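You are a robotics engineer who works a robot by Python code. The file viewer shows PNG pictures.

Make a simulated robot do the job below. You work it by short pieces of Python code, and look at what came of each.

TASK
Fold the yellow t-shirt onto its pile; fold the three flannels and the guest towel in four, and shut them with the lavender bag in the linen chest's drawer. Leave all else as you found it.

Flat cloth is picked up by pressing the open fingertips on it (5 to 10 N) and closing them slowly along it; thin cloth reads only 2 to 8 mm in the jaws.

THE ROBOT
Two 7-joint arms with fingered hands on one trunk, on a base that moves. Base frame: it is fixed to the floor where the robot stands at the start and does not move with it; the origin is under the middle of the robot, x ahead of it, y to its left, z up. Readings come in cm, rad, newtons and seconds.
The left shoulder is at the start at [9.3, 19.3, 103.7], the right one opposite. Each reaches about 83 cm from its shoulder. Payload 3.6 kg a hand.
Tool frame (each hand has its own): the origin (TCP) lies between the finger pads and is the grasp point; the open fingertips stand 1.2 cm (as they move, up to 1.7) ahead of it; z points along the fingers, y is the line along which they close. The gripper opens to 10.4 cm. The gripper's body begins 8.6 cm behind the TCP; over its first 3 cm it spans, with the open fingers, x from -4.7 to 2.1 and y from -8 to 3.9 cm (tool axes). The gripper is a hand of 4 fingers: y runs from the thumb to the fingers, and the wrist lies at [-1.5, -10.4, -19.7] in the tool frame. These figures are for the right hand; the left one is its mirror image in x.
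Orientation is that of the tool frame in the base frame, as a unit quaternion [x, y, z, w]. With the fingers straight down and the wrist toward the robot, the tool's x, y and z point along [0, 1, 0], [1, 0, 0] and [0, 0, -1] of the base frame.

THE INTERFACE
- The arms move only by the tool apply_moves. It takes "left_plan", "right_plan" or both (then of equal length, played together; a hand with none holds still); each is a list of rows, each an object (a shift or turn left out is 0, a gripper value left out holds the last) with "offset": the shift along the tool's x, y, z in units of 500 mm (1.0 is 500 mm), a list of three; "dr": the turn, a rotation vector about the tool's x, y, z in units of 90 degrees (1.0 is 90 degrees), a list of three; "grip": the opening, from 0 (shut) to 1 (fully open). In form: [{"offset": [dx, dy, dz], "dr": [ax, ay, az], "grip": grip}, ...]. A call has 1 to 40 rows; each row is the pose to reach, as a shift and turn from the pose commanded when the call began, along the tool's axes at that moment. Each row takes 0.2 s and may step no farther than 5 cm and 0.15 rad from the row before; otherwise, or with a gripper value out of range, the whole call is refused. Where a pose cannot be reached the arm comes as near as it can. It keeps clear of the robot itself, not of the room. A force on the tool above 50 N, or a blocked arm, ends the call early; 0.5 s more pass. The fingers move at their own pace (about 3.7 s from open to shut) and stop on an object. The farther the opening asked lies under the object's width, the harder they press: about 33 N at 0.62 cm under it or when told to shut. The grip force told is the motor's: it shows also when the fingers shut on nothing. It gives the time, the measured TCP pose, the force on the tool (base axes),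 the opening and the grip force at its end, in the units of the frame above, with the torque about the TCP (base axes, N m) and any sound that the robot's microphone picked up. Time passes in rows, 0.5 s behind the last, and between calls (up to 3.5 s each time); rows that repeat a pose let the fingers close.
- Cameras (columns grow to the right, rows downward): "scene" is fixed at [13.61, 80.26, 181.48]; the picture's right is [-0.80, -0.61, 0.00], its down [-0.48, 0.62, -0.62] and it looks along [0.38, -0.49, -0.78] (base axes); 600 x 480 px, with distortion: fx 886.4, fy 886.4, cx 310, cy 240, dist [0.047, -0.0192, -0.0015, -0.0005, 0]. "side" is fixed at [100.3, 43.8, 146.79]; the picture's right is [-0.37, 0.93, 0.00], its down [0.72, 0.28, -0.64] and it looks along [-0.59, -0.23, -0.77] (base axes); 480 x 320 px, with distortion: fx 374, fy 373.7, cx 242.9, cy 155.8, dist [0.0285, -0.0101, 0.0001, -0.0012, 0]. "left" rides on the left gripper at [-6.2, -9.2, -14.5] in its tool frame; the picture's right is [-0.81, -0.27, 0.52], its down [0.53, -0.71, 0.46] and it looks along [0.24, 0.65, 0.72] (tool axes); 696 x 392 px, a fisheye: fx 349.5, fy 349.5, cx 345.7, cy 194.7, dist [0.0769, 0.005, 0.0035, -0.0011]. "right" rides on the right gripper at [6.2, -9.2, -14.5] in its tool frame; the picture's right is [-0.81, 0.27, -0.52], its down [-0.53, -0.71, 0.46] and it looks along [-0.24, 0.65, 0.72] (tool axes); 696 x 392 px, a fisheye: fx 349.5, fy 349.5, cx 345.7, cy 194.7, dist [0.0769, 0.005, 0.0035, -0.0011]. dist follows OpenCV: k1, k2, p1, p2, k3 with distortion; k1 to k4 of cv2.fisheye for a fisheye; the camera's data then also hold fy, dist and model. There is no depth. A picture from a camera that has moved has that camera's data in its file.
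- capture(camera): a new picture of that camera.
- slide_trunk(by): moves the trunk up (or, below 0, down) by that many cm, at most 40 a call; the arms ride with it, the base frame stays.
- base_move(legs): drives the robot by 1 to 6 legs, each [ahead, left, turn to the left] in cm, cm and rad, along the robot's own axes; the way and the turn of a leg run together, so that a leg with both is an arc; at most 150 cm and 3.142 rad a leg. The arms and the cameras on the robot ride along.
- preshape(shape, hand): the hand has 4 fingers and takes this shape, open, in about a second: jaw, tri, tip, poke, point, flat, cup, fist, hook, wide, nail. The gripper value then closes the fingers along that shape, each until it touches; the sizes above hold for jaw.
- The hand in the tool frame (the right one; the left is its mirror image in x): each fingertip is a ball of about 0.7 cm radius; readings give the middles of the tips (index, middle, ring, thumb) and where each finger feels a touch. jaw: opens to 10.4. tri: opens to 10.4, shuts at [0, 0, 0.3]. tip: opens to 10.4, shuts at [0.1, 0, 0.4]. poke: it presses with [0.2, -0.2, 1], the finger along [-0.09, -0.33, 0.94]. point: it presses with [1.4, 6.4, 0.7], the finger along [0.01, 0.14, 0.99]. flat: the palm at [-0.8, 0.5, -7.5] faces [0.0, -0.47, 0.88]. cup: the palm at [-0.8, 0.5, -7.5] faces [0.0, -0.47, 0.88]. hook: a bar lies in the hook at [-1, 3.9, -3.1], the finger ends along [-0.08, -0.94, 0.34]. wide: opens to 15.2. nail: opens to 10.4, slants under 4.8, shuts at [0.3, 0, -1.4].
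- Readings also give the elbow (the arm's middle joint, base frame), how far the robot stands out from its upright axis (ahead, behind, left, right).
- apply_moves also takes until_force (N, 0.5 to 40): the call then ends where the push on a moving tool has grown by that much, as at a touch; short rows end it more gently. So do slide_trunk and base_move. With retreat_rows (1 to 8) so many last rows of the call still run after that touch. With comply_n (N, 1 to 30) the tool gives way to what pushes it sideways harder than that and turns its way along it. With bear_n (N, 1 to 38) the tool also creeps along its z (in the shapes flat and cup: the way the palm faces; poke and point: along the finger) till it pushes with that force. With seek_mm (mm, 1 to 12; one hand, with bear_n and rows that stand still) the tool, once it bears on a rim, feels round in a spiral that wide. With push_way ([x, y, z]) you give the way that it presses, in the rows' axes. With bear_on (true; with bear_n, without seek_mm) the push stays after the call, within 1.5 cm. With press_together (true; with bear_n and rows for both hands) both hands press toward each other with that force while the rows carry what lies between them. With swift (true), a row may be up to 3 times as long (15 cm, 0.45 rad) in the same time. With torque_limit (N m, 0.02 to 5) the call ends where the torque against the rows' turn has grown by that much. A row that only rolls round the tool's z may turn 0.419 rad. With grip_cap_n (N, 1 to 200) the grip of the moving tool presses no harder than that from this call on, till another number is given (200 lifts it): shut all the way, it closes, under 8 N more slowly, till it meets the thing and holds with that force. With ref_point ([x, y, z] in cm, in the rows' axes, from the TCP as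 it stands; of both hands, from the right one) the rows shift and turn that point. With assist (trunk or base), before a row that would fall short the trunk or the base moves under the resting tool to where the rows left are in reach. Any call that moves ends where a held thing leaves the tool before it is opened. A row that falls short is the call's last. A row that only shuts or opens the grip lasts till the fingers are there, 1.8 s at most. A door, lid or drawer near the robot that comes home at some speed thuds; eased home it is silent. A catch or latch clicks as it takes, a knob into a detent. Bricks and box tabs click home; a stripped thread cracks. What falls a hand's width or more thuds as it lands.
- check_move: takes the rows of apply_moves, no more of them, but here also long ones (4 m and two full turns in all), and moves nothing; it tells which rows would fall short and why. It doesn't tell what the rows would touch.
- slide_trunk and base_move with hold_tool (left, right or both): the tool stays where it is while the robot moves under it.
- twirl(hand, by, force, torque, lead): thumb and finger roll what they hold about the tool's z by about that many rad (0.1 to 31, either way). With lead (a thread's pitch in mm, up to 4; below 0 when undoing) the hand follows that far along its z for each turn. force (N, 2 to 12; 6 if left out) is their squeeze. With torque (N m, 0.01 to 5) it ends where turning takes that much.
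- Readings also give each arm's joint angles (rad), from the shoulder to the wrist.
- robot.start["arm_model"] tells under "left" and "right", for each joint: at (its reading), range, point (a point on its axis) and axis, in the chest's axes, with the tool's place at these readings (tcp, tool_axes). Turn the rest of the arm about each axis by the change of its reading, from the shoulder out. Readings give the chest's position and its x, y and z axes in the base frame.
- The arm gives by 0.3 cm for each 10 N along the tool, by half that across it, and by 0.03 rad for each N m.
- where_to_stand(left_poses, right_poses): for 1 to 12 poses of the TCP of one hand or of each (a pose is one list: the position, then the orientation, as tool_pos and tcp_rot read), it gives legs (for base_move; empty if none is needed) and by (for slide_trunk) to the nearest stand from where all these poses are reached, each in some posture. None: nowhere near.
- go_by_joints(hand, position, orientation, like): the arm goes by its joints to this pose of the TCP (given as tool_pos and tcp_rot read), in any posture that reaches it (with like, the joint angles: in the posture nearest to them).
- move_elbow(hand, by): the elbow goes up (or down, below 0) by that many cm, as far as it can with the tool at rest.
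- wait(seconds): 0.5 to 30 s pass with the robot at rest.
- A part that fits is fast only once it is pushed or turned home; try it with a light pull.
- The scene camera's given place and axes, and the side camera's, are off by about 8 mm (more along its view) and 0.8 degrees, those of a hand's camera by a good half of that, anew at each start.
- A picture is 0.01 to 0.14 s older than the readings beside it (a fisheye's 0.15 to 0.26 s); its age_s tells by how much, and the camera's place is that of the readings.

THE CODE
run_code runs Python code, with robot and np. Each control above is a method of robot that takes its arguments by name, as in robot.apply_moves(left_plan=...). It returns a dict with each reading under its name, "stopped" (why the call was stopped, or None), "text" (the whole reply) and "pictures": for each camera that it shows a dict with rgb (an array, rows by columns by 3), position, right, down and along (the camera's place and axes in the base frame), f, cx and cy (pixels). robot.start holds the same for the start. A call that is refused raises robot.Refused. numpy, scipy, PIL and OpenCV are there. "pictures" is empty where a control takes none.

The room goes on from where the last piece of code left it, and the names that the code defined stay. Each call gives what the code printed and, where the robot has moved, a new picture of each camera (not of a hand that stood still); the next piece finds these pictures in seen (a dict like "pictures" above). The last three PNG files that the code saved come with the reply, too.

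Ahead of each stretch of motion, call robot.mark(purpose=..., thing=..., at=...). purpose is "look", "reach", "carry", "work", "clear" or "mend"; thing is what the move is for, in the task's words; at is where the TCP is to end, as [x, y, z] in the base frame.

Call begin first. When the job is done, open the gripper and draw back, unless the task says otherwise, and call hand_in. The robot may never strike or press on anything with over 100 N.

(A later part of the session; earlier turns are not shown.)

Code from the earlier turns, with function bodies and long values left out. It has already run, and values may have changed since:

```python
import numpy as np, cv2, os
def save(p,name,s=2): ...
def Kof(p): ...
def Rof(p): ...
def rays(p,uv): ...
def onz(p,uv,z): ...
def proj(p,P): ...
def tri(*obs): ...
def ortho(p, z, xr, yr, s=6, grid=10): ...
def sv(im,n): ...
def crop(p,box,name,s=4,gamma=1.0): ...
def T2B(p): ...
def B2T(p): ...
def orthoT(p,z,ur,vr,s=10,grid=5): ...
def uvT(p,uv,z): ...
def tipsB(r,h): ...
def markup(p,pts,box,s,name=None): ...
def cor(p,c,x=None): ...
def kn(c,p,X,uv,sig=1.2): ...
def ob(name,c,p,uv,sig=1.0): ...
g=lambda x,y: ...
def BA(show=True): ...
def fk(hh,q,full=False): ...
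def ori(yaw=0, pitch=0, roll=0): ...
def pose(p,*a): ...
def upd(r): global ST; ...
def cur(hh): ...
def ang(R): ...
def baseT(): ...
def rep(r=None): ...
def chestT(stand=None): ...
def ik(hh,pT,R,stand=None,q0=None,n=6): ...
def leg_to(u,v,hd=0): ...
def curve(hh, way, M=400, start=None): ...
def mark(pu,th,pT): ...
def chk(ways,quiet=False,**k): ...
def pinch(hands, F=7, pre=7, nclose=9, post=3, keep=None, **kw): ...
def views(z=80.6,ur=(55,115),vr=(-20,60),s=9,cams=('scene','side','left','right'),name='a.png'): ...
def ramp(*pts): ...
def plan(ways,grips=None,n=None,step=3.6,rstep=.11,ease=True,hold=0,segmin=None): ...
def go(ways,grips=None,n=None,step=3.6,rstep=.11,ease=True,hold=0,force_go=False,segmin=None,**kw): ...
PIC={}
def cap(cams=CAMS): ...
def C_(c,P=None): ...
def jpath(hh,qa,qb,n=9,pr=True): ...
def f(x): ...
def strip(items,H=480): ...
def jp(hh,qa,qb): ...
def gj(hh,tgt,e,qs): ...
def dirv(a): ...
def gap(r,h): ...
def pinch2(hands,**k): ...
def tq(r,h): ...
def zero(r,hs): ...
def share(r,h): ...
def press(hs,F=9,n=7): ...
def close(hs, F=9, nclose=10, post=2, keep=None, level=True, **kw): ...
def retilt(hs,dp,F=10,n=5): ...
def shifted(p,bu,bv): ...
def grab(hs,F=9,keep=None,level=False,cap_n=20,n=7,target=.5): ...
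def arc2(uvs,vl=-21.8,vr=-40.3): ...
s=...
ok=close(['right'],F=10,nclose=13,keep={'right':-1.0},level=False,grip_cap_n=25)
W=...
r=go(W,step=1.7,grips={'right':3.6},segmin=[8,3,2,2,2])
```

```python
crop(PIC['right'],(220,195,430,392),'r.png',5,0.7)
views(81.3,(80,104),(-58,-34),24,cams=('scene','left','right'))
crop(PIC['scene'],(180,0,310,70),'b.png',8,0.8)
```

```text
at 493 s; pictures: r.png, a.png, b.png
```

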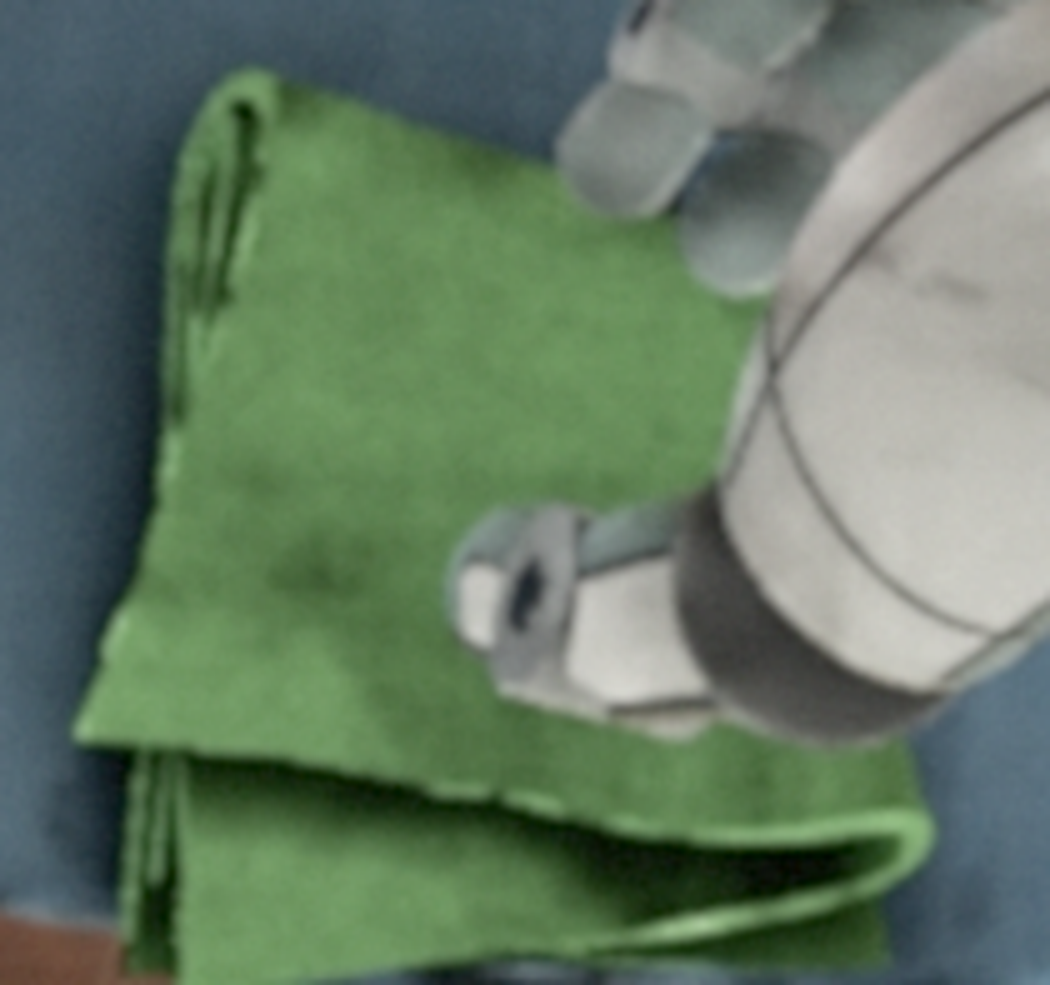

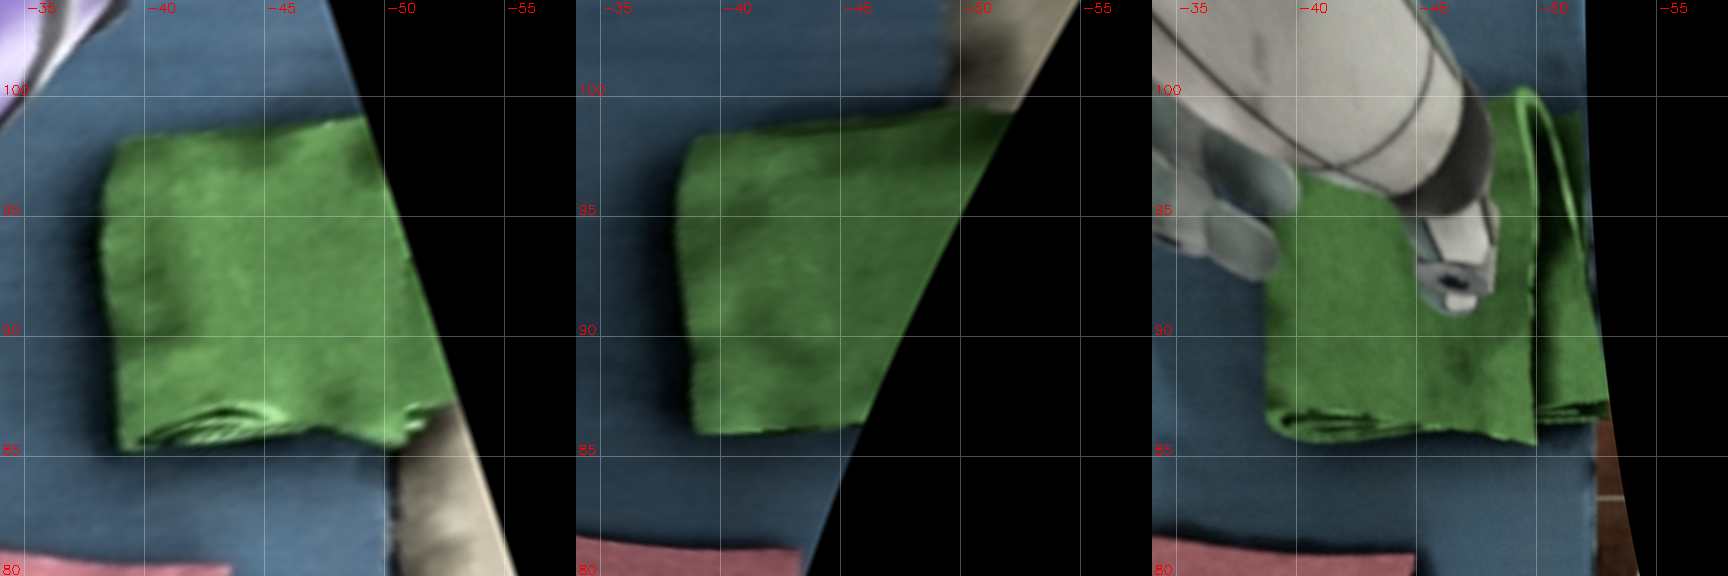

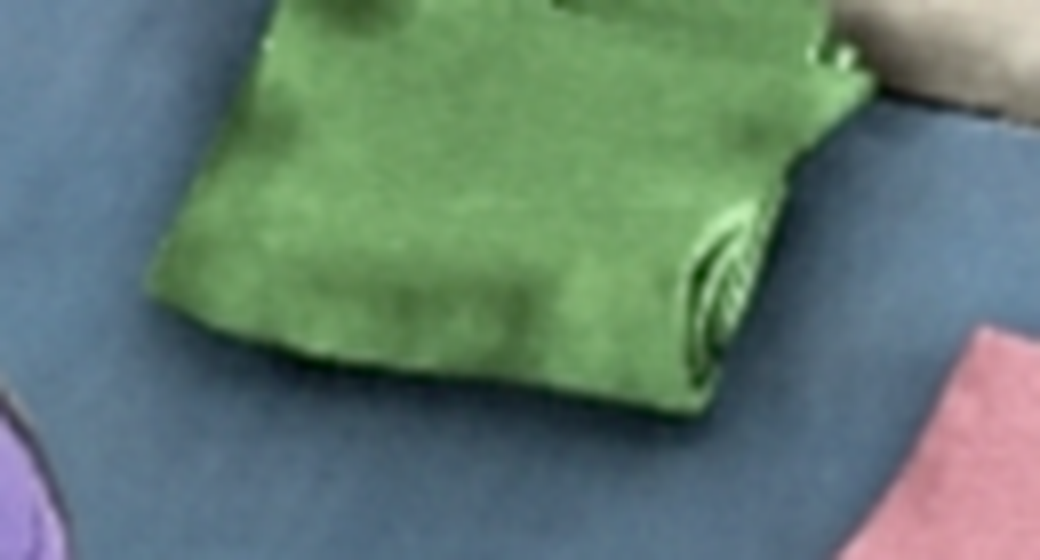

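```python
mark('reach','pink flannel',(78.4,-31,81.4))
r=robot.base_move(legs=[leg_to(11,-31,0)]);rep(r)
cap(); P1=dict(PIC)
W={'left':[((77,-20.5,89),(-15,0,0)),((78.4,-21.1,85),(-2,0,0)),((78.4,-21.1,82.2),(0,0,0))],
   'right':[((74,-45,89),(22,1,0)),((78.1,-41.6,85),(3,1,0)),((78.1,-41.5,82.2),(0,1,0))]}
r=go(W,grips={'left':3.0,'right':3.0})
zero(r,['left','right'])
cap()
views(80.3,(52,88),(-50,-12),15)
```

```text
t 495.1 stopped: None []
  left [ 71.3 -17.8  94.1] ypr [-58.   0.  -0.] F [ 0.2 -0.2  0.1] w 2.91 gf 0.0 elb [ 43.   8. 117.] q [ 2.27  0.77 -1.82  1.47  1.97 -0.86 -0.45]
  right [ 63.4 -53.9  91. ] ypr [75.  2.  0.] F [ 0.6 -0.1  0.1] w 3.56 gf 0.0 elb [ 36. -76. 107.] q [ 1.63  1.04 -1.01  1.63  1.85 -1.25 -0.85]
  base [ 11.3 -31.1   0.2] chest [ 17.2 -31.4 114.4] trunk [-36.7, 16.9] out [66.0, 27.0, 46.0, 52.0]
t 498.7 stopped: None []
  left [ 78.4 -21.1  82.1] ypr [-0. -0.  0.] F [ 0.1 -0.3  0. ] w 2.91 gf 0.0 elb [ 49.  -3. 115.] q [ 2.21  0.39 -2.16  1.32  1.11 -0.74  1.29]
  right [ 78.1 -41.5  82.2] ypr [-0.  1.  0.] F [ 0.5 -0.2  0. ] w 2.99 gf 0.0 elb [ 46. -62. 102.] q [ 1.66  0.47 -1.23  1.36  0.65 -1.17  0.92]
  base [ 11.3 -31.2   0.2] chest [ 17.1 -31.4 114.5] trunk [-36.7, 16.9] out [73.0, 27.0, 37.0, 38.0]
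at 499 s; pictures: scene, right, left, side, a.png
```

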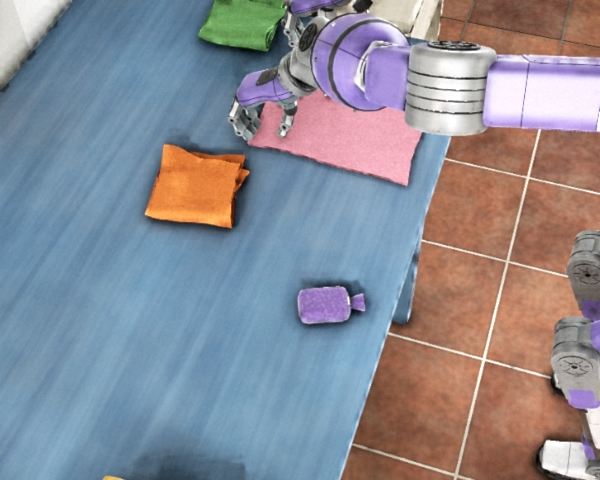

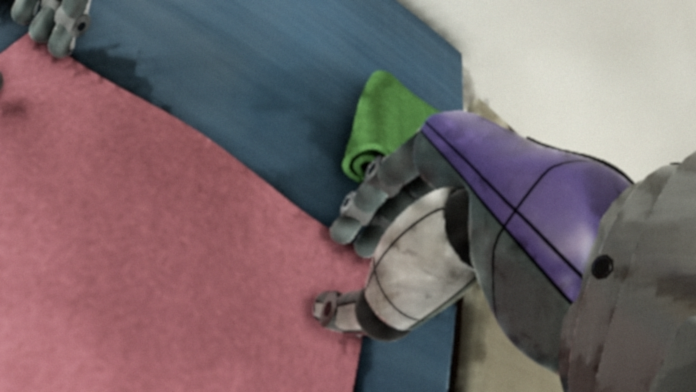

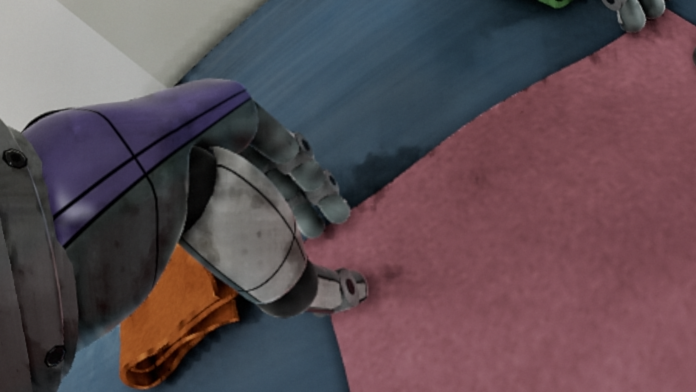

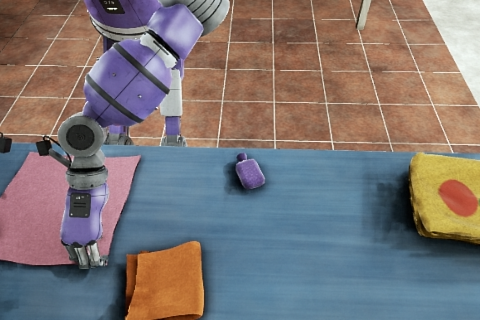

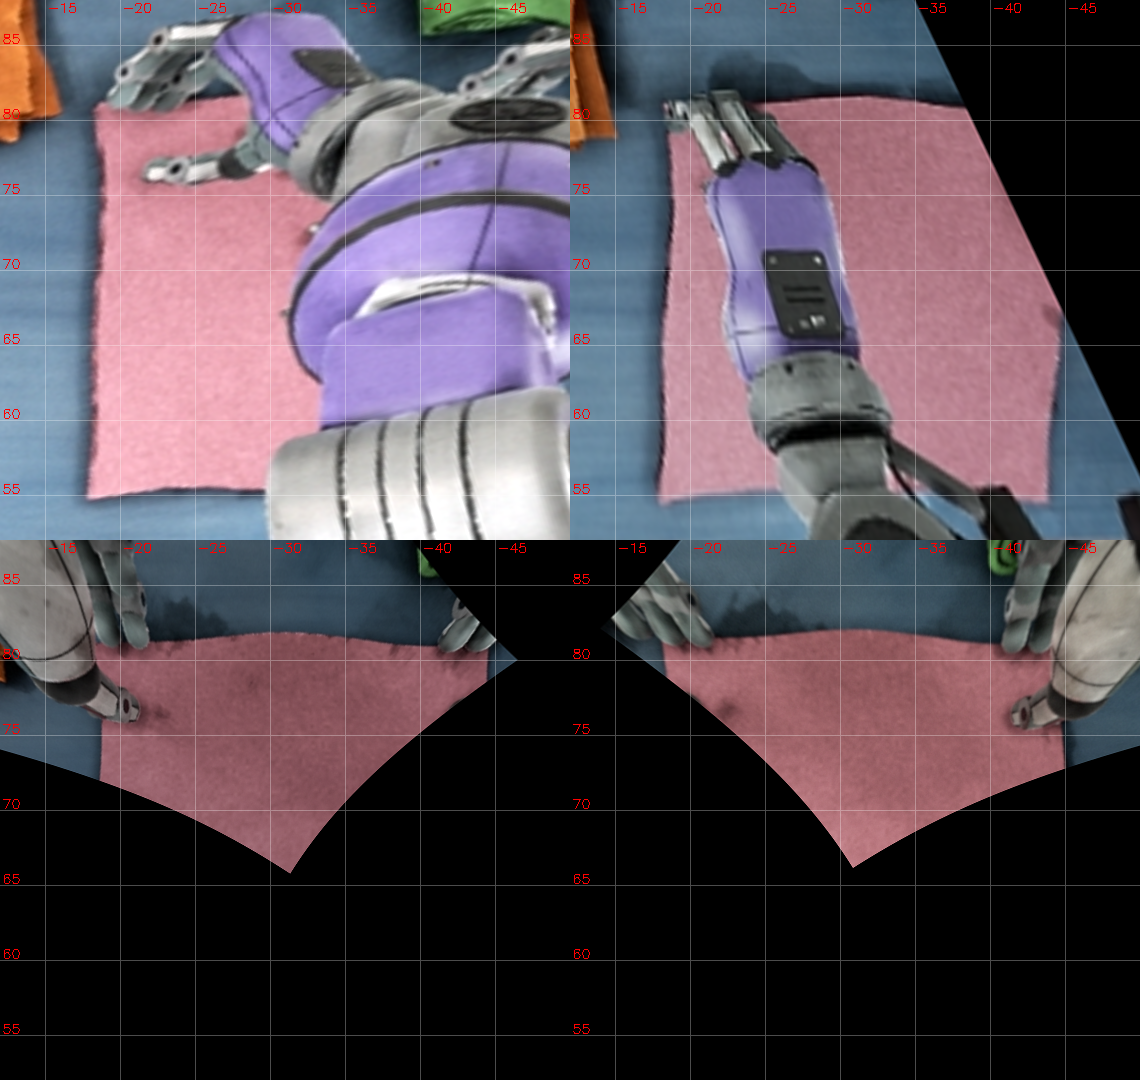

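```python
mark('work','pink flannel',(77.3,-31,81.3))
ok=pinch2(['left','right'],F=9,pre=7,nclose=10,post=2,keep={'left':-.9,'right':-.9},grip_cap_n=20)
cap()
views(80.3,(52,88),(-50,-12),15,cams=('scene','side'))
```

```text
t 503.0 stopped: None []
  left [ 77.4 -21.1  81.3] ypr [-0.  1. -0.] F [2.7 0.2 9.4] w 0.91 gf 20.2 elb [ 48.  -2. 115.] q [ 2.19  0.41 -2.15  1.36  1.04 -0.75  1.35]
  right [ 77.1 -41.4  81.5] ypr [0. 2. 0.] F [ 2.5 -0.3  9.7] w 0.68 gf 19.9 elb [ 45. -63. 101.] q [ 1.63  0.48 -1.23  1.4   0.62 -1.16  0.95]
  base [ 11.3 -31.2   0.2] chest [ 17.  -31.4 114.5] trunk [-36.7, 16.9] out [71.0, 27.0, 37.0, 39.0]
left gap,thumb z (1.49, 0.0) [[78.7, -21.6, 81.0], [78.6, -20.1, 81.1], [78.1, -18.4, 81.3], [77.1, -21.2, 81.3]]
right gap,thumb z (1.42, 0.16) [[78.4, -40.9, 81.1], [78.1, -42.5, 81.0], [77.7, -44.1, 81.3], [76.7, -41.1, 81.3]]
HOLD OK
at 503 s; pictures: scene, right, left, side, a.png
```

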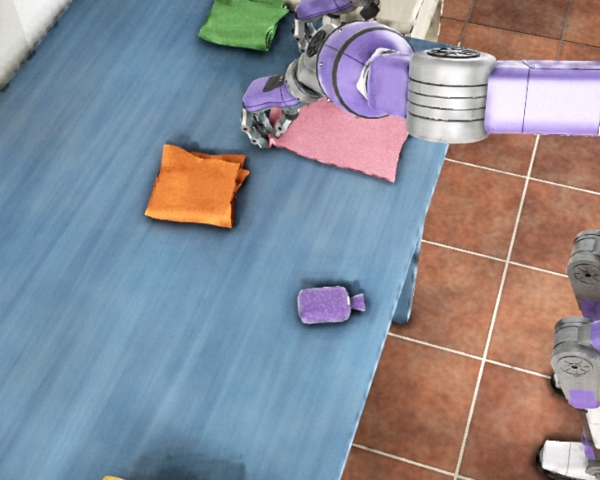

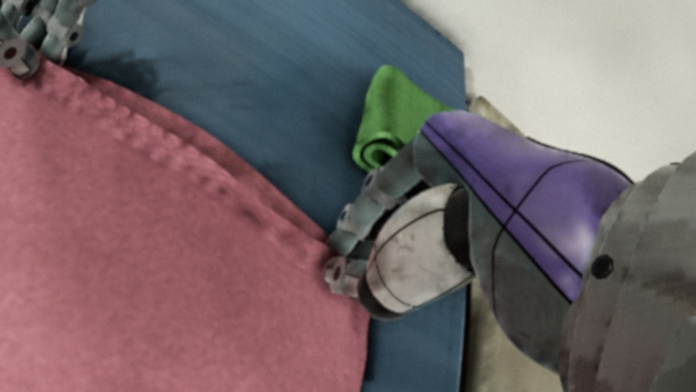

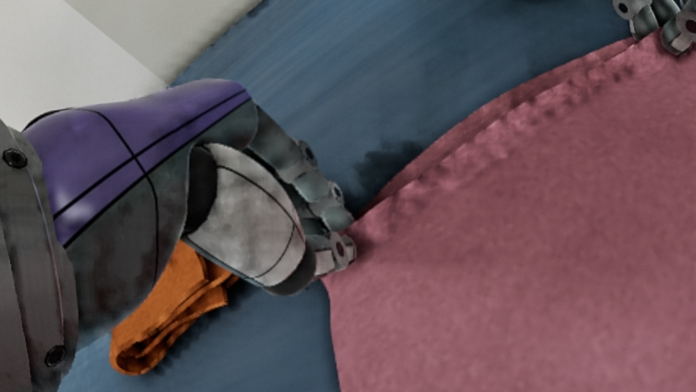

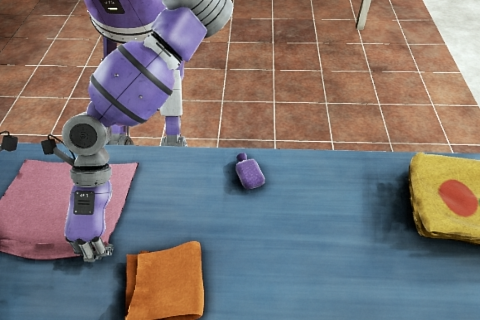

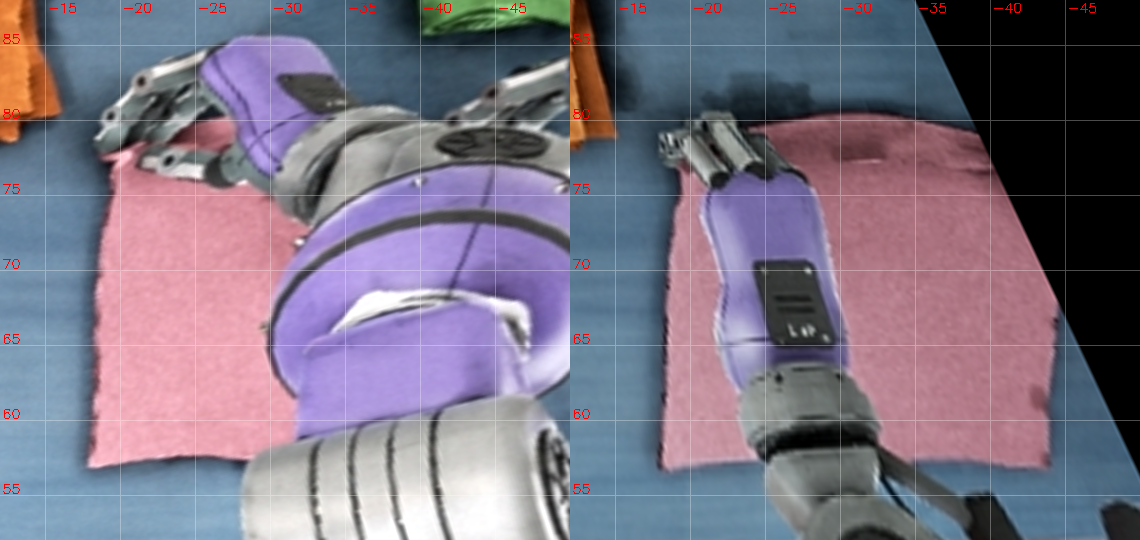

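```python
mark('work','pink flannel',(62,-31,83.1))
W=arc2([(76.3,84.5,4),(70.7,88,14),(65.2,86.3,22),(61.95,83.0,24)],-21.0,-41.3)
r=go(W,step=1.8)
print(gap(r,'left'),gap(r,'right'))
if r['stopped'] is None:
    mark('clear','pink flannel',(54,-31,91))
    W=arc2([(62.5,83.5,20),(62.7,82.8,2),(58,82.6,0),(52.6,82.6,0)],-21.3,-41.0)
    W['left'].append(((55,-14,92),(-28,2,0)));W['right'].append(((54,-41,91),(35,2,0)))
    r=go(W,step=2.0,grips={'left':3.6,'right':3.6},segmin=[8,3,2,2,2])
cap()
views(80.6,(48,78),(-50,-12),15)
```

```text
t 506.6 stopped: None []
  left [ 61.8 -21.   83. ] ypr [ 0. 23.  0.] F [ 0.2 -0.6  0.3] w 0.55 gf 19.8 elb [ 45.   6. 111.] q [ 2.08  0.68 -2.18  2.25  0.07 -1.44  2.02]
  right [ 61.8 -41.4  82.9] ypr [-0. 23. -0.] F [0.2 0.3 0.2] w 0.57 gf 20.5 elb [ 37. -71.  97.] q [ 1.34  0.79 -1.35  2.25 -0.09 -1.44  1.43]
  base [ 11.3 -31.2   0.2] chest [ 17.2 -31.4 114.3] trunk [-36.7, 16.9] out [54.0, 27.0, 44.0, 46.0]
(1.38, 0.0) (1.44, -0.08)
t 511.9 stopped: None []
  left [ 55. -14.  92.] ypr [-28.   2.  -0.] F [ 0.2 -0.3 -0.1] w 3.64 gf 0.1 elb [ 31.  17. 117.] q [ 2.53  1.24 -2.13  2.39  1.04 -0.85  0.87]
  right [ 54.  -41.   90.9] ypr [35.  2. -0.] F [ 0.3 -0.2  0. ] w 3.64 gf 0.0 elb [ 36. -75. 106.] q [ 1.61  1.   -1.16  2.41  0.93 -1.25  0.76]
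  base [ 11.3 -31.2   0.2] chest [ 17.2 -31.4 114.5] trunk [-36.7, 16.9] out [50.0, 27.0, 55.0, 51.0]
at 512 s; pictures: scene, right, left, side, a.png
```

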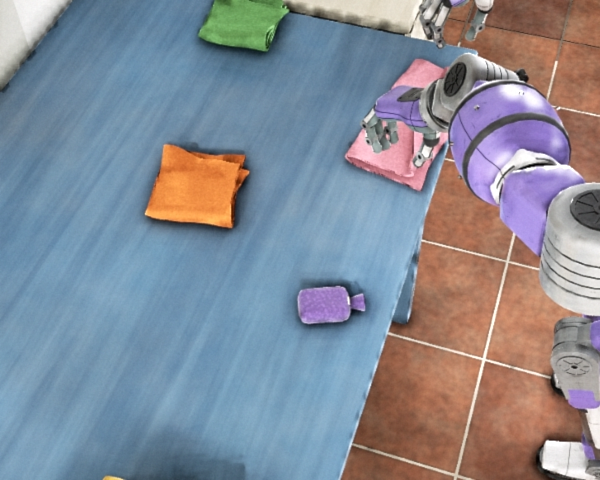

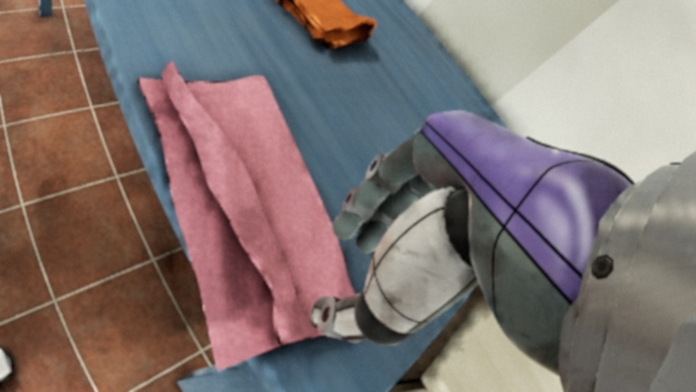

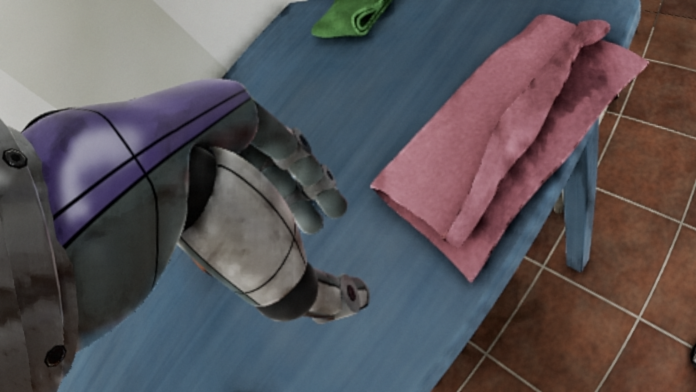

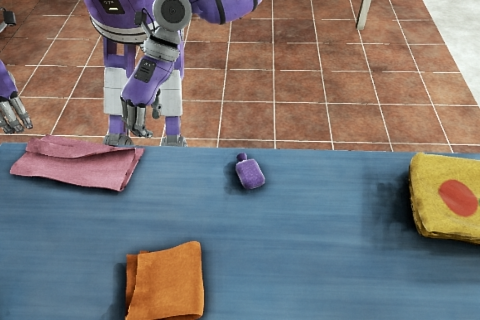

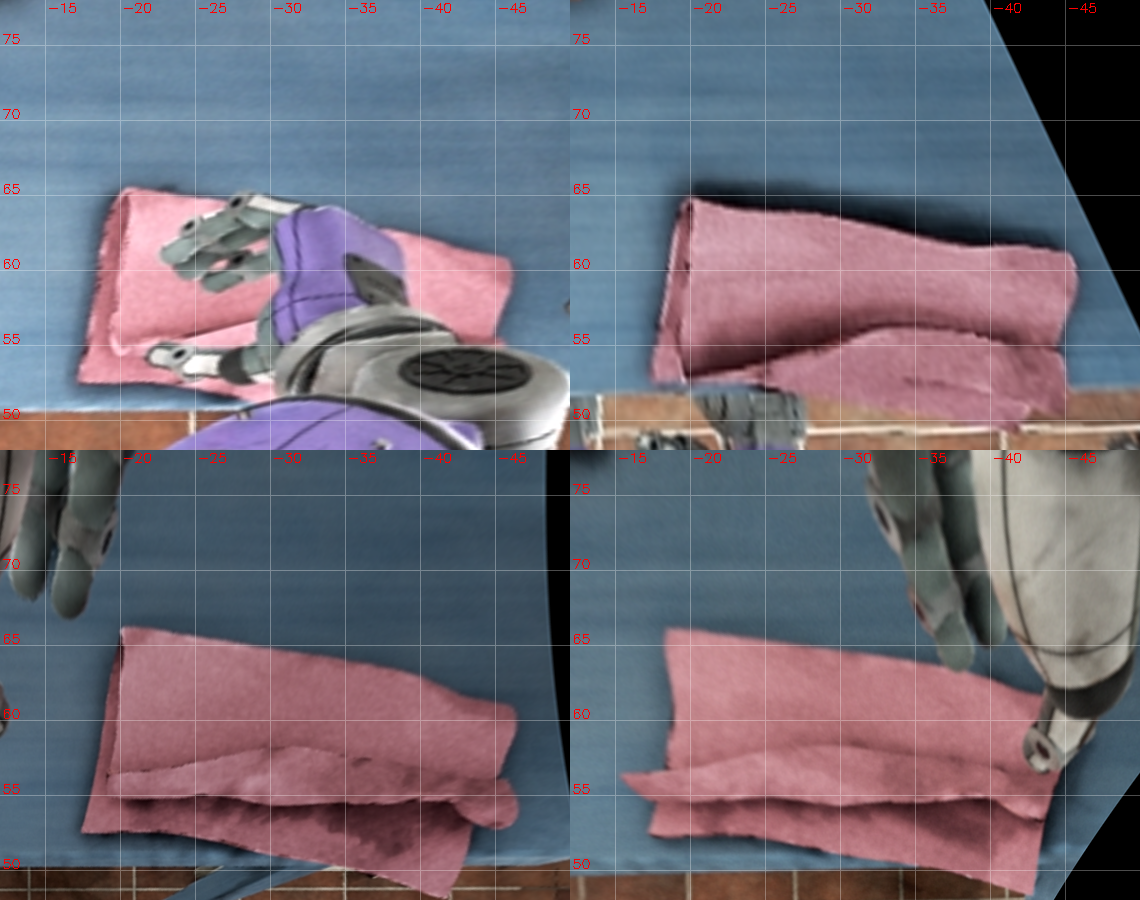

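```python
mark('mend','pink flannel',(66,-31,81.9))
W={'left':[((55.8,-22.3,87),(-5,-5,0)),((55.8,-22.6,82.7),(-3,-5,0))],'right':[((55.9,-39.6,87),(5,-5,0)),((55.9,-39.6,82.7),(3,-5,0))]}
r=go(W,grips={'left':5.0,'right':5.0})
# press lightly and slide away from the edge
pl=plan({'left':[((64.3,-22.6,82.7),(-3,-5,0))],'right':[((67.9,-39.3,82.7),(3,-5,0))]},step=1.8)
for k in pl: pl[k]=[{'offset':[0,0,0]} for _ in range(5)]+pl[k]
r=robot.apply_moves(**pl,bear_n=3);rep(r)
cap()
views(80.6,(48,78),(-50,-12),15)
```

```text
t 514.1 stopped: None []
  left [ 55.8 -22.6  82.6] ypr [-3. -5. -0.] F [ 0.2 -0.3  0.1] w 4.97 gf 0.0 elb [ 45.   6. 115.] q [ 2.22  0.69 -2.09  2.24  0.75 -1.21  1.76]
  right [ 56.  -39.5  82.7] ypr [ 3. -5.  0.] F [ 0.3 -0.1  0.2] w 4.91 gf 0.1 elb [ 40. -69. 100.] q [ 1.52  0.74 -1.3   2.24  0.6  -1.58  1.32]
  base [ 11.3 -31.2   0.2] chest [ 17.2 -31.4 114.5] trunk [-36.7, 16.9] out [52.0, 27.0, 44.0, 45.0]
t 517.4 stopped: None []
  left [ 64.2 -22.7  82. ] ypr [-3. -5.  0.] F [-1.1  0.2  4.2] w 5.07 gf 0.0 elb [ 46.   4. 114.] q [ 2.18  0.62 -2.03  1.92  0.87 -1.05  1.53]
  right [ 67.8 -39.3  82. ] ypr [ 3. -5.  0.] F [-1.4 -0.5  4.5] w 5.02 gf 0.0 elb [ 43. -66. 101.] q [ 1.59  0.58 -1.24  1.76  0.67 -1.38  1.06]
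  base [ 11.3 -31.2   0.2] chest [ 17.1 -31.4 114.5] trunk [-36.7, 16.9] out [63.0, 27.0, 42.0, 41.0]
at 518 s; pictures: scene, right, left, side, a.png
```

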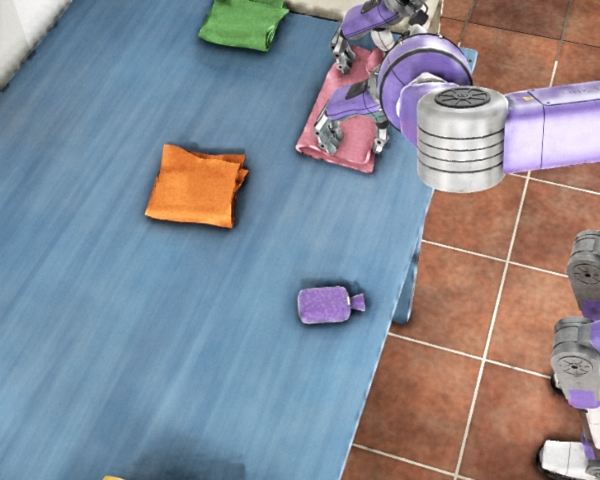

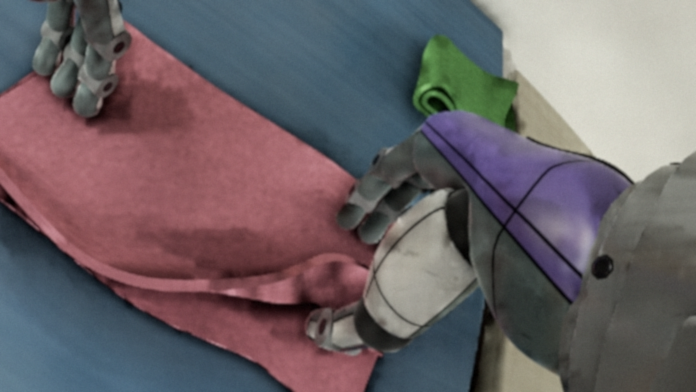

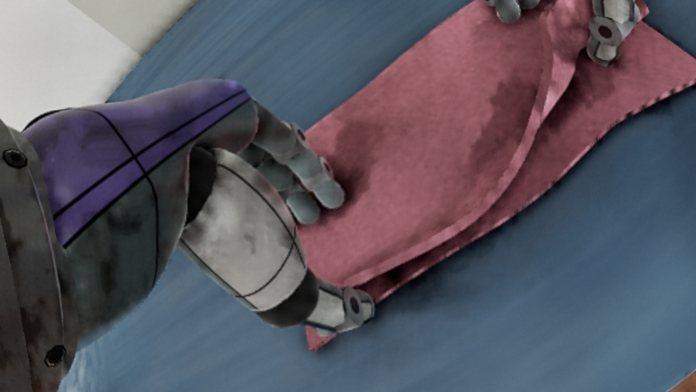

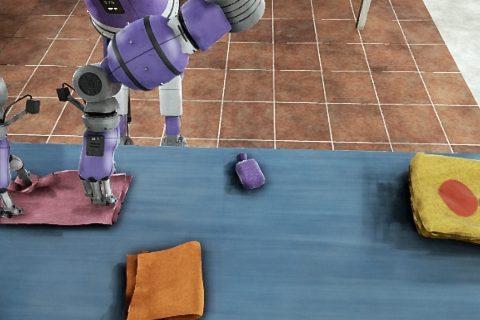

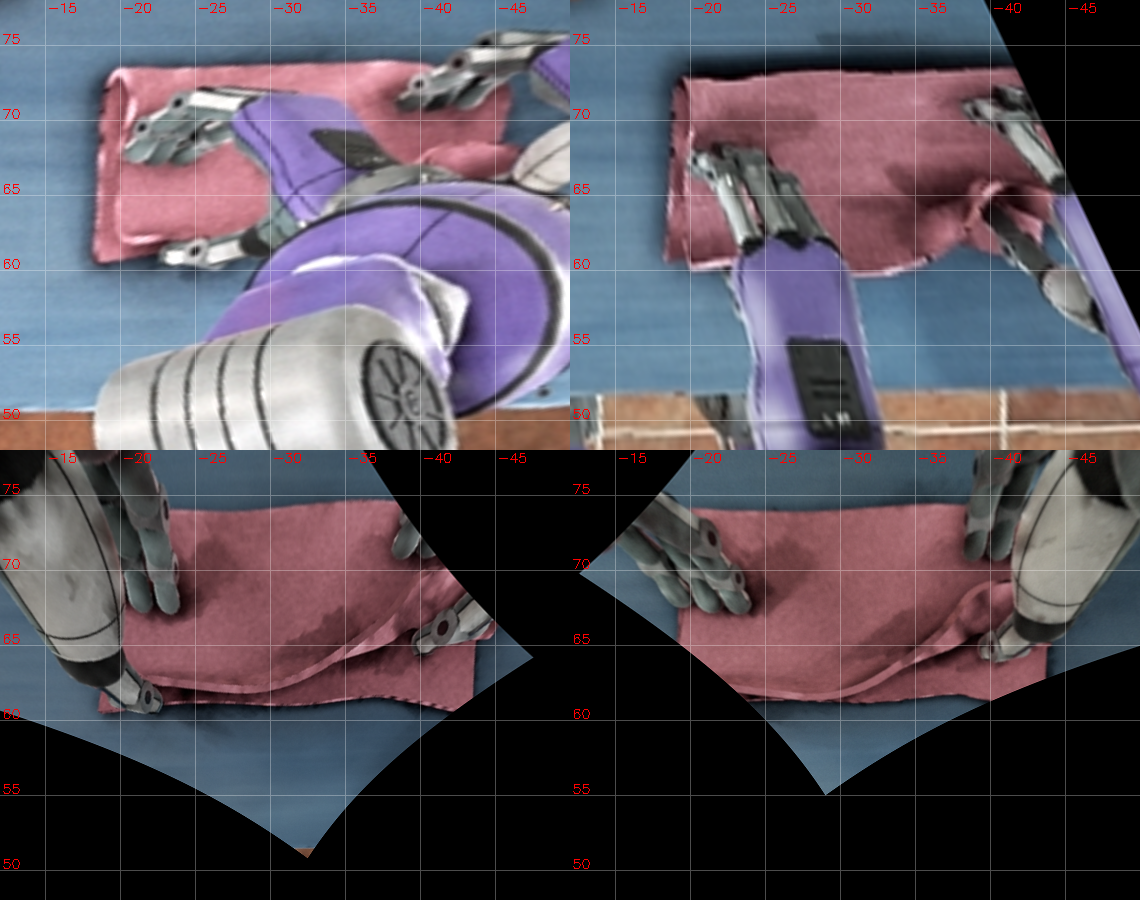

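```python
mark('mend','pink flannel',(56,-39.6,82.6))
r=go({'right':[((67.3,-39.5,82.7),(3,-3,0)),((62,-39.8,82.6),(3,-2,0)),((56,-39.8,82.6),(3,-2,0))]},step=1.7,segmin=[2,2,2])
mark('clear','pink flannel',(58,-38,91))
r=go({'right':[((55.5,-39.5,86),(12,0,0)),((58,-36,91),(50,1,0))],'left':[((64.5,-21.5,86.5),(-8,-3,0)),((66,-8,94),(-45,0,0))]},grips={'left':3.6,'right':4.9})
cap()
views(80.6,(50,80),(-50,-12),15)
```

```text
t 520.9 stopped: None []
  left [ 64.3 -22.7  82. ] ypr [-3. -5. -0.] F [-0.1 -0.5  4. ] w 5.02 gf 0.0 elb [ 46.   4. 114.] q [ 2.18  0.62 -2.03  1.92  0.86 -1.05  1.54]
  right [ 56.1 -39.8  82.6] ypr [ 3. -2. -0.] F [ 0.2 -0.1  0. ] w 4.97 gf 0.0 elb [ 39. -70.  99.] q [ 1.46  0.74 -1.27  2.26  0.52 -1.59  1.31]
  base [ 11.3 -31.2   0.2] chest [ 17.1 -31.4 114.5] trunk [-36.7, 16.9] out [60.0, 27.0, 42.0, 45.0]
t 523.5 stopped: None []
  left [66.  -7.9 93.9] ypr [-45.  -0.  -0.] F [ 0.3 -0.3  0.1] w 3.46 gf 0.1 elb [ 35.  15. 117.] q [ 2.41  1.11 -1.96  1.75  1.83 -0.8  -0.24]
  right [ 58.1 -36.1  91. ] ypr [50.  1. -0.] F [ 0.1 -0.1  0. ] w 4.94 gf 0.0 elb [ 41. -71. 105.] q [ 1.69  0.81 -1.19  2.14  1.12 -1.17  0.41]
  base [ 11.3 -31.2   0.2] chest [ 17.1 -31.4 114.6] trunk [-36.7, 16.9] out [62.0, 27.0, 53.0, 47.0]
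at 524 s; pictures: scene, right, left, side, a.png
```

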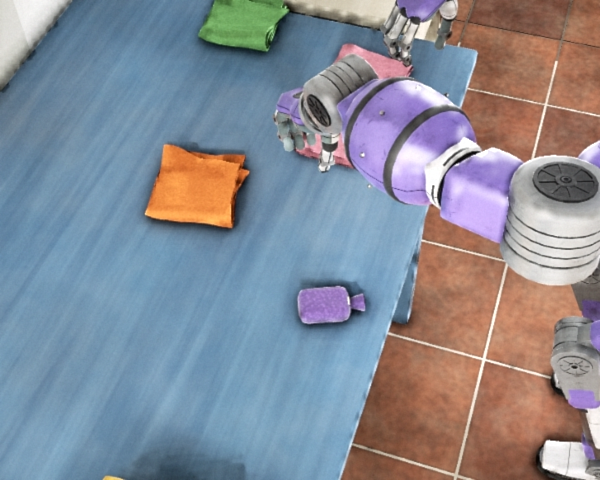

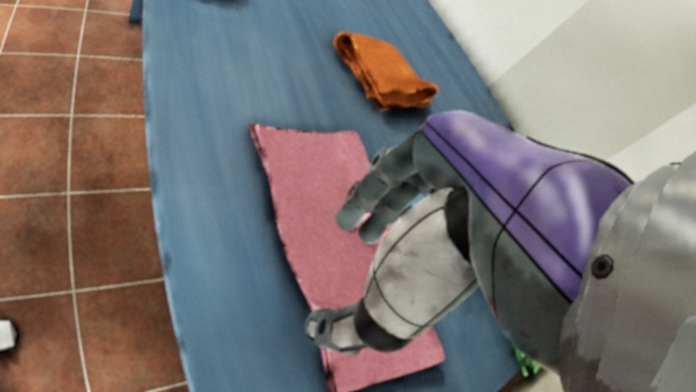

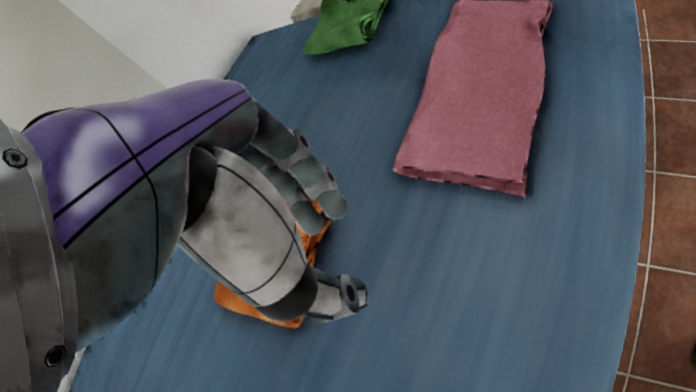

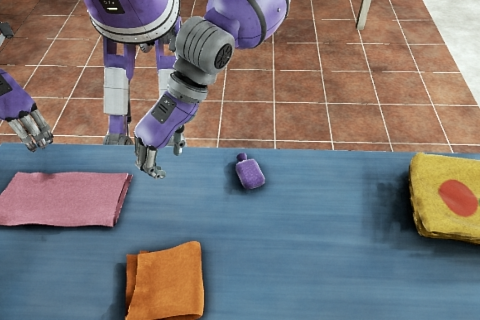

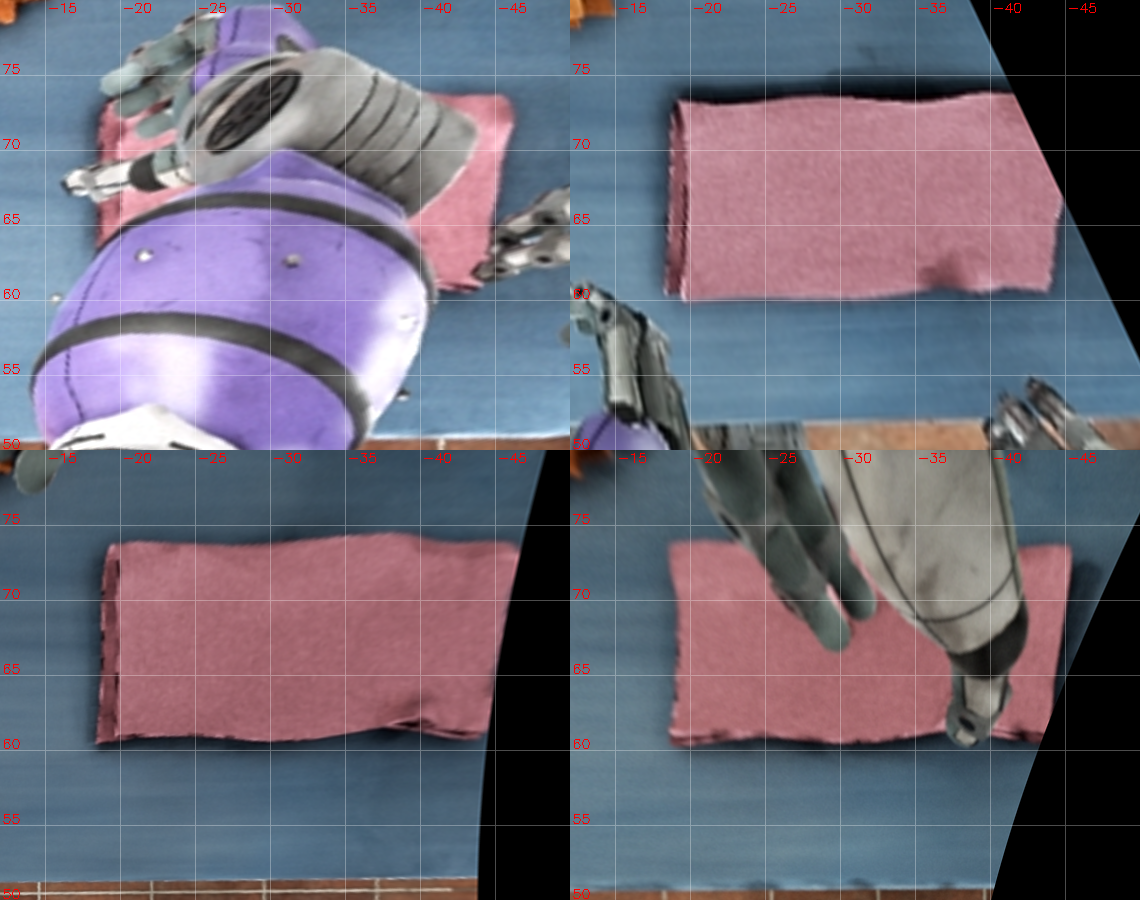

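```python
mark('reach','pink flannel',(64.8,-23.1,81.6))
W={'right':[((63,-26,88),(80,0,0)),((64.8,-23.1,85),(89,0,0)),((64.8,-23.1,82.5),(90,0,0))],
   'left':[((68,-4,94),(-52,0,0)),((69,-2,94),(-56,0,0)),((69,-2,94),(-58,0,0))]}
r=go(W,grips={'right':4.8})
mark('work','pink flannel',(64.8,-27,85.5))
ok=pinch2(['right'],F=10,pre=7,nclose=13,post=2,keep={'right':-1.0},grip_cap_n=25)
if ok:
    p=B2T(cur('right')[0])
    r=go({'right':[((p[0],p[1]-.4,83.6),(90,3,0)),((p[0],p[1]-2.2,85.6),(90,10,0))]},step=1.5)
    print(gap(r,'right'))
cap()
sv(np.hstack([strip([(PIC['left'],(360,0,600,170))],600),strip([(PIC['right'],(150,130,460,392))],600)]),'b.png')
views(80.6,(52,80),(-48,-14),18,cams=('scene','side','left'))
```

```text
t 525.7 stopped: None []
  left [69.1 -2.1 94.1] ypr [-58.   0.   0.] F [ 0.3 -0.3 -0.1] w 3.46 gf 0.0 elb [ 37.  14. 116.] q [ 2.3   1.05 -1.86  1.38  2.17 -1.01 -0.87]
  right [ 64.7 -23.   82.4] ypr [90.  0.  0.] F [ 0.3 -0.1  0.2] w 4.86 gf 0.1 elb [ 48. -56. 102.] q [ 1.69  0.25 -1.27  1.28  1.53 -1.1  -0.7 ]
  base [ 11.3 -31.2   0.2] chest [ 17.2 -31.4 114.4] trunk [-36.7, 16.9] out [64.0, 27.0, 52.0, 32.0]
t 530.6 stopped: None []
  left [69.  -2.  94.1] ypr [-58.   0.   0.] F [ 0.2 -0.4 -0.2] w 3.46 gf 0.0 elb [ 36.  14. 116.] q [ 2.3   1.05 -1.86  1.38  2.17 -1.01 -0.87]
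  right [ 64.8 -25.   81.6] ypr [90.  1. -0.] F [-1.   2.8 10.8] w 1.17 gf 25.1 elb [ 47. -57. 101.] q [ 1.66  0.3  -1.25  1.31  1.54 -1.1  -0.74]
  base [ 11.3 -31.2   0.2] chest [ 17.1 -31.4 114.5] trunk [-36.7, 16.9] out [64.0, 27.0, 52.0, 33.0]
right gap,thumb z (1.93, 0.01) [[64.2, -23.6, 81.2], [65.9, -23.5, 81.3], [67.5, -24.0, 81.5], [65.0, -25.5, 81.6]]
HOLD OK
t 532.5 stopped: None []
  left [69.  -2.1 94.1] ypr [-58.   0.  -0.] F [ 0.1 -0.3  0. ] w 3.46 gf 0.1 elb [ 36.  14. 116.] q [ 2.3   1.05 -1.86  1.38  2.17 -1.01 -0.87]
  right [ 64.8 -27.5  85.4] ypr [90.  9.  0.] F [ 0.3 -0.2  0. ] w 1.04 gf 24.4 elb [ 46. -61. 101.] q [ 1.62  0.42 -1.13  1.41  1.66 -1.1  -0.81]
  base [ 11.3 -31.2   0.2] chest [ 17.2 -31.4 114.4] trunk [-36.7, 16.9] out [64.0, 27.0, 52.0, 37.0]
(1.85, -0.04)
at 533 s; pictures: scene, right, left, side, b.png, a.png
```

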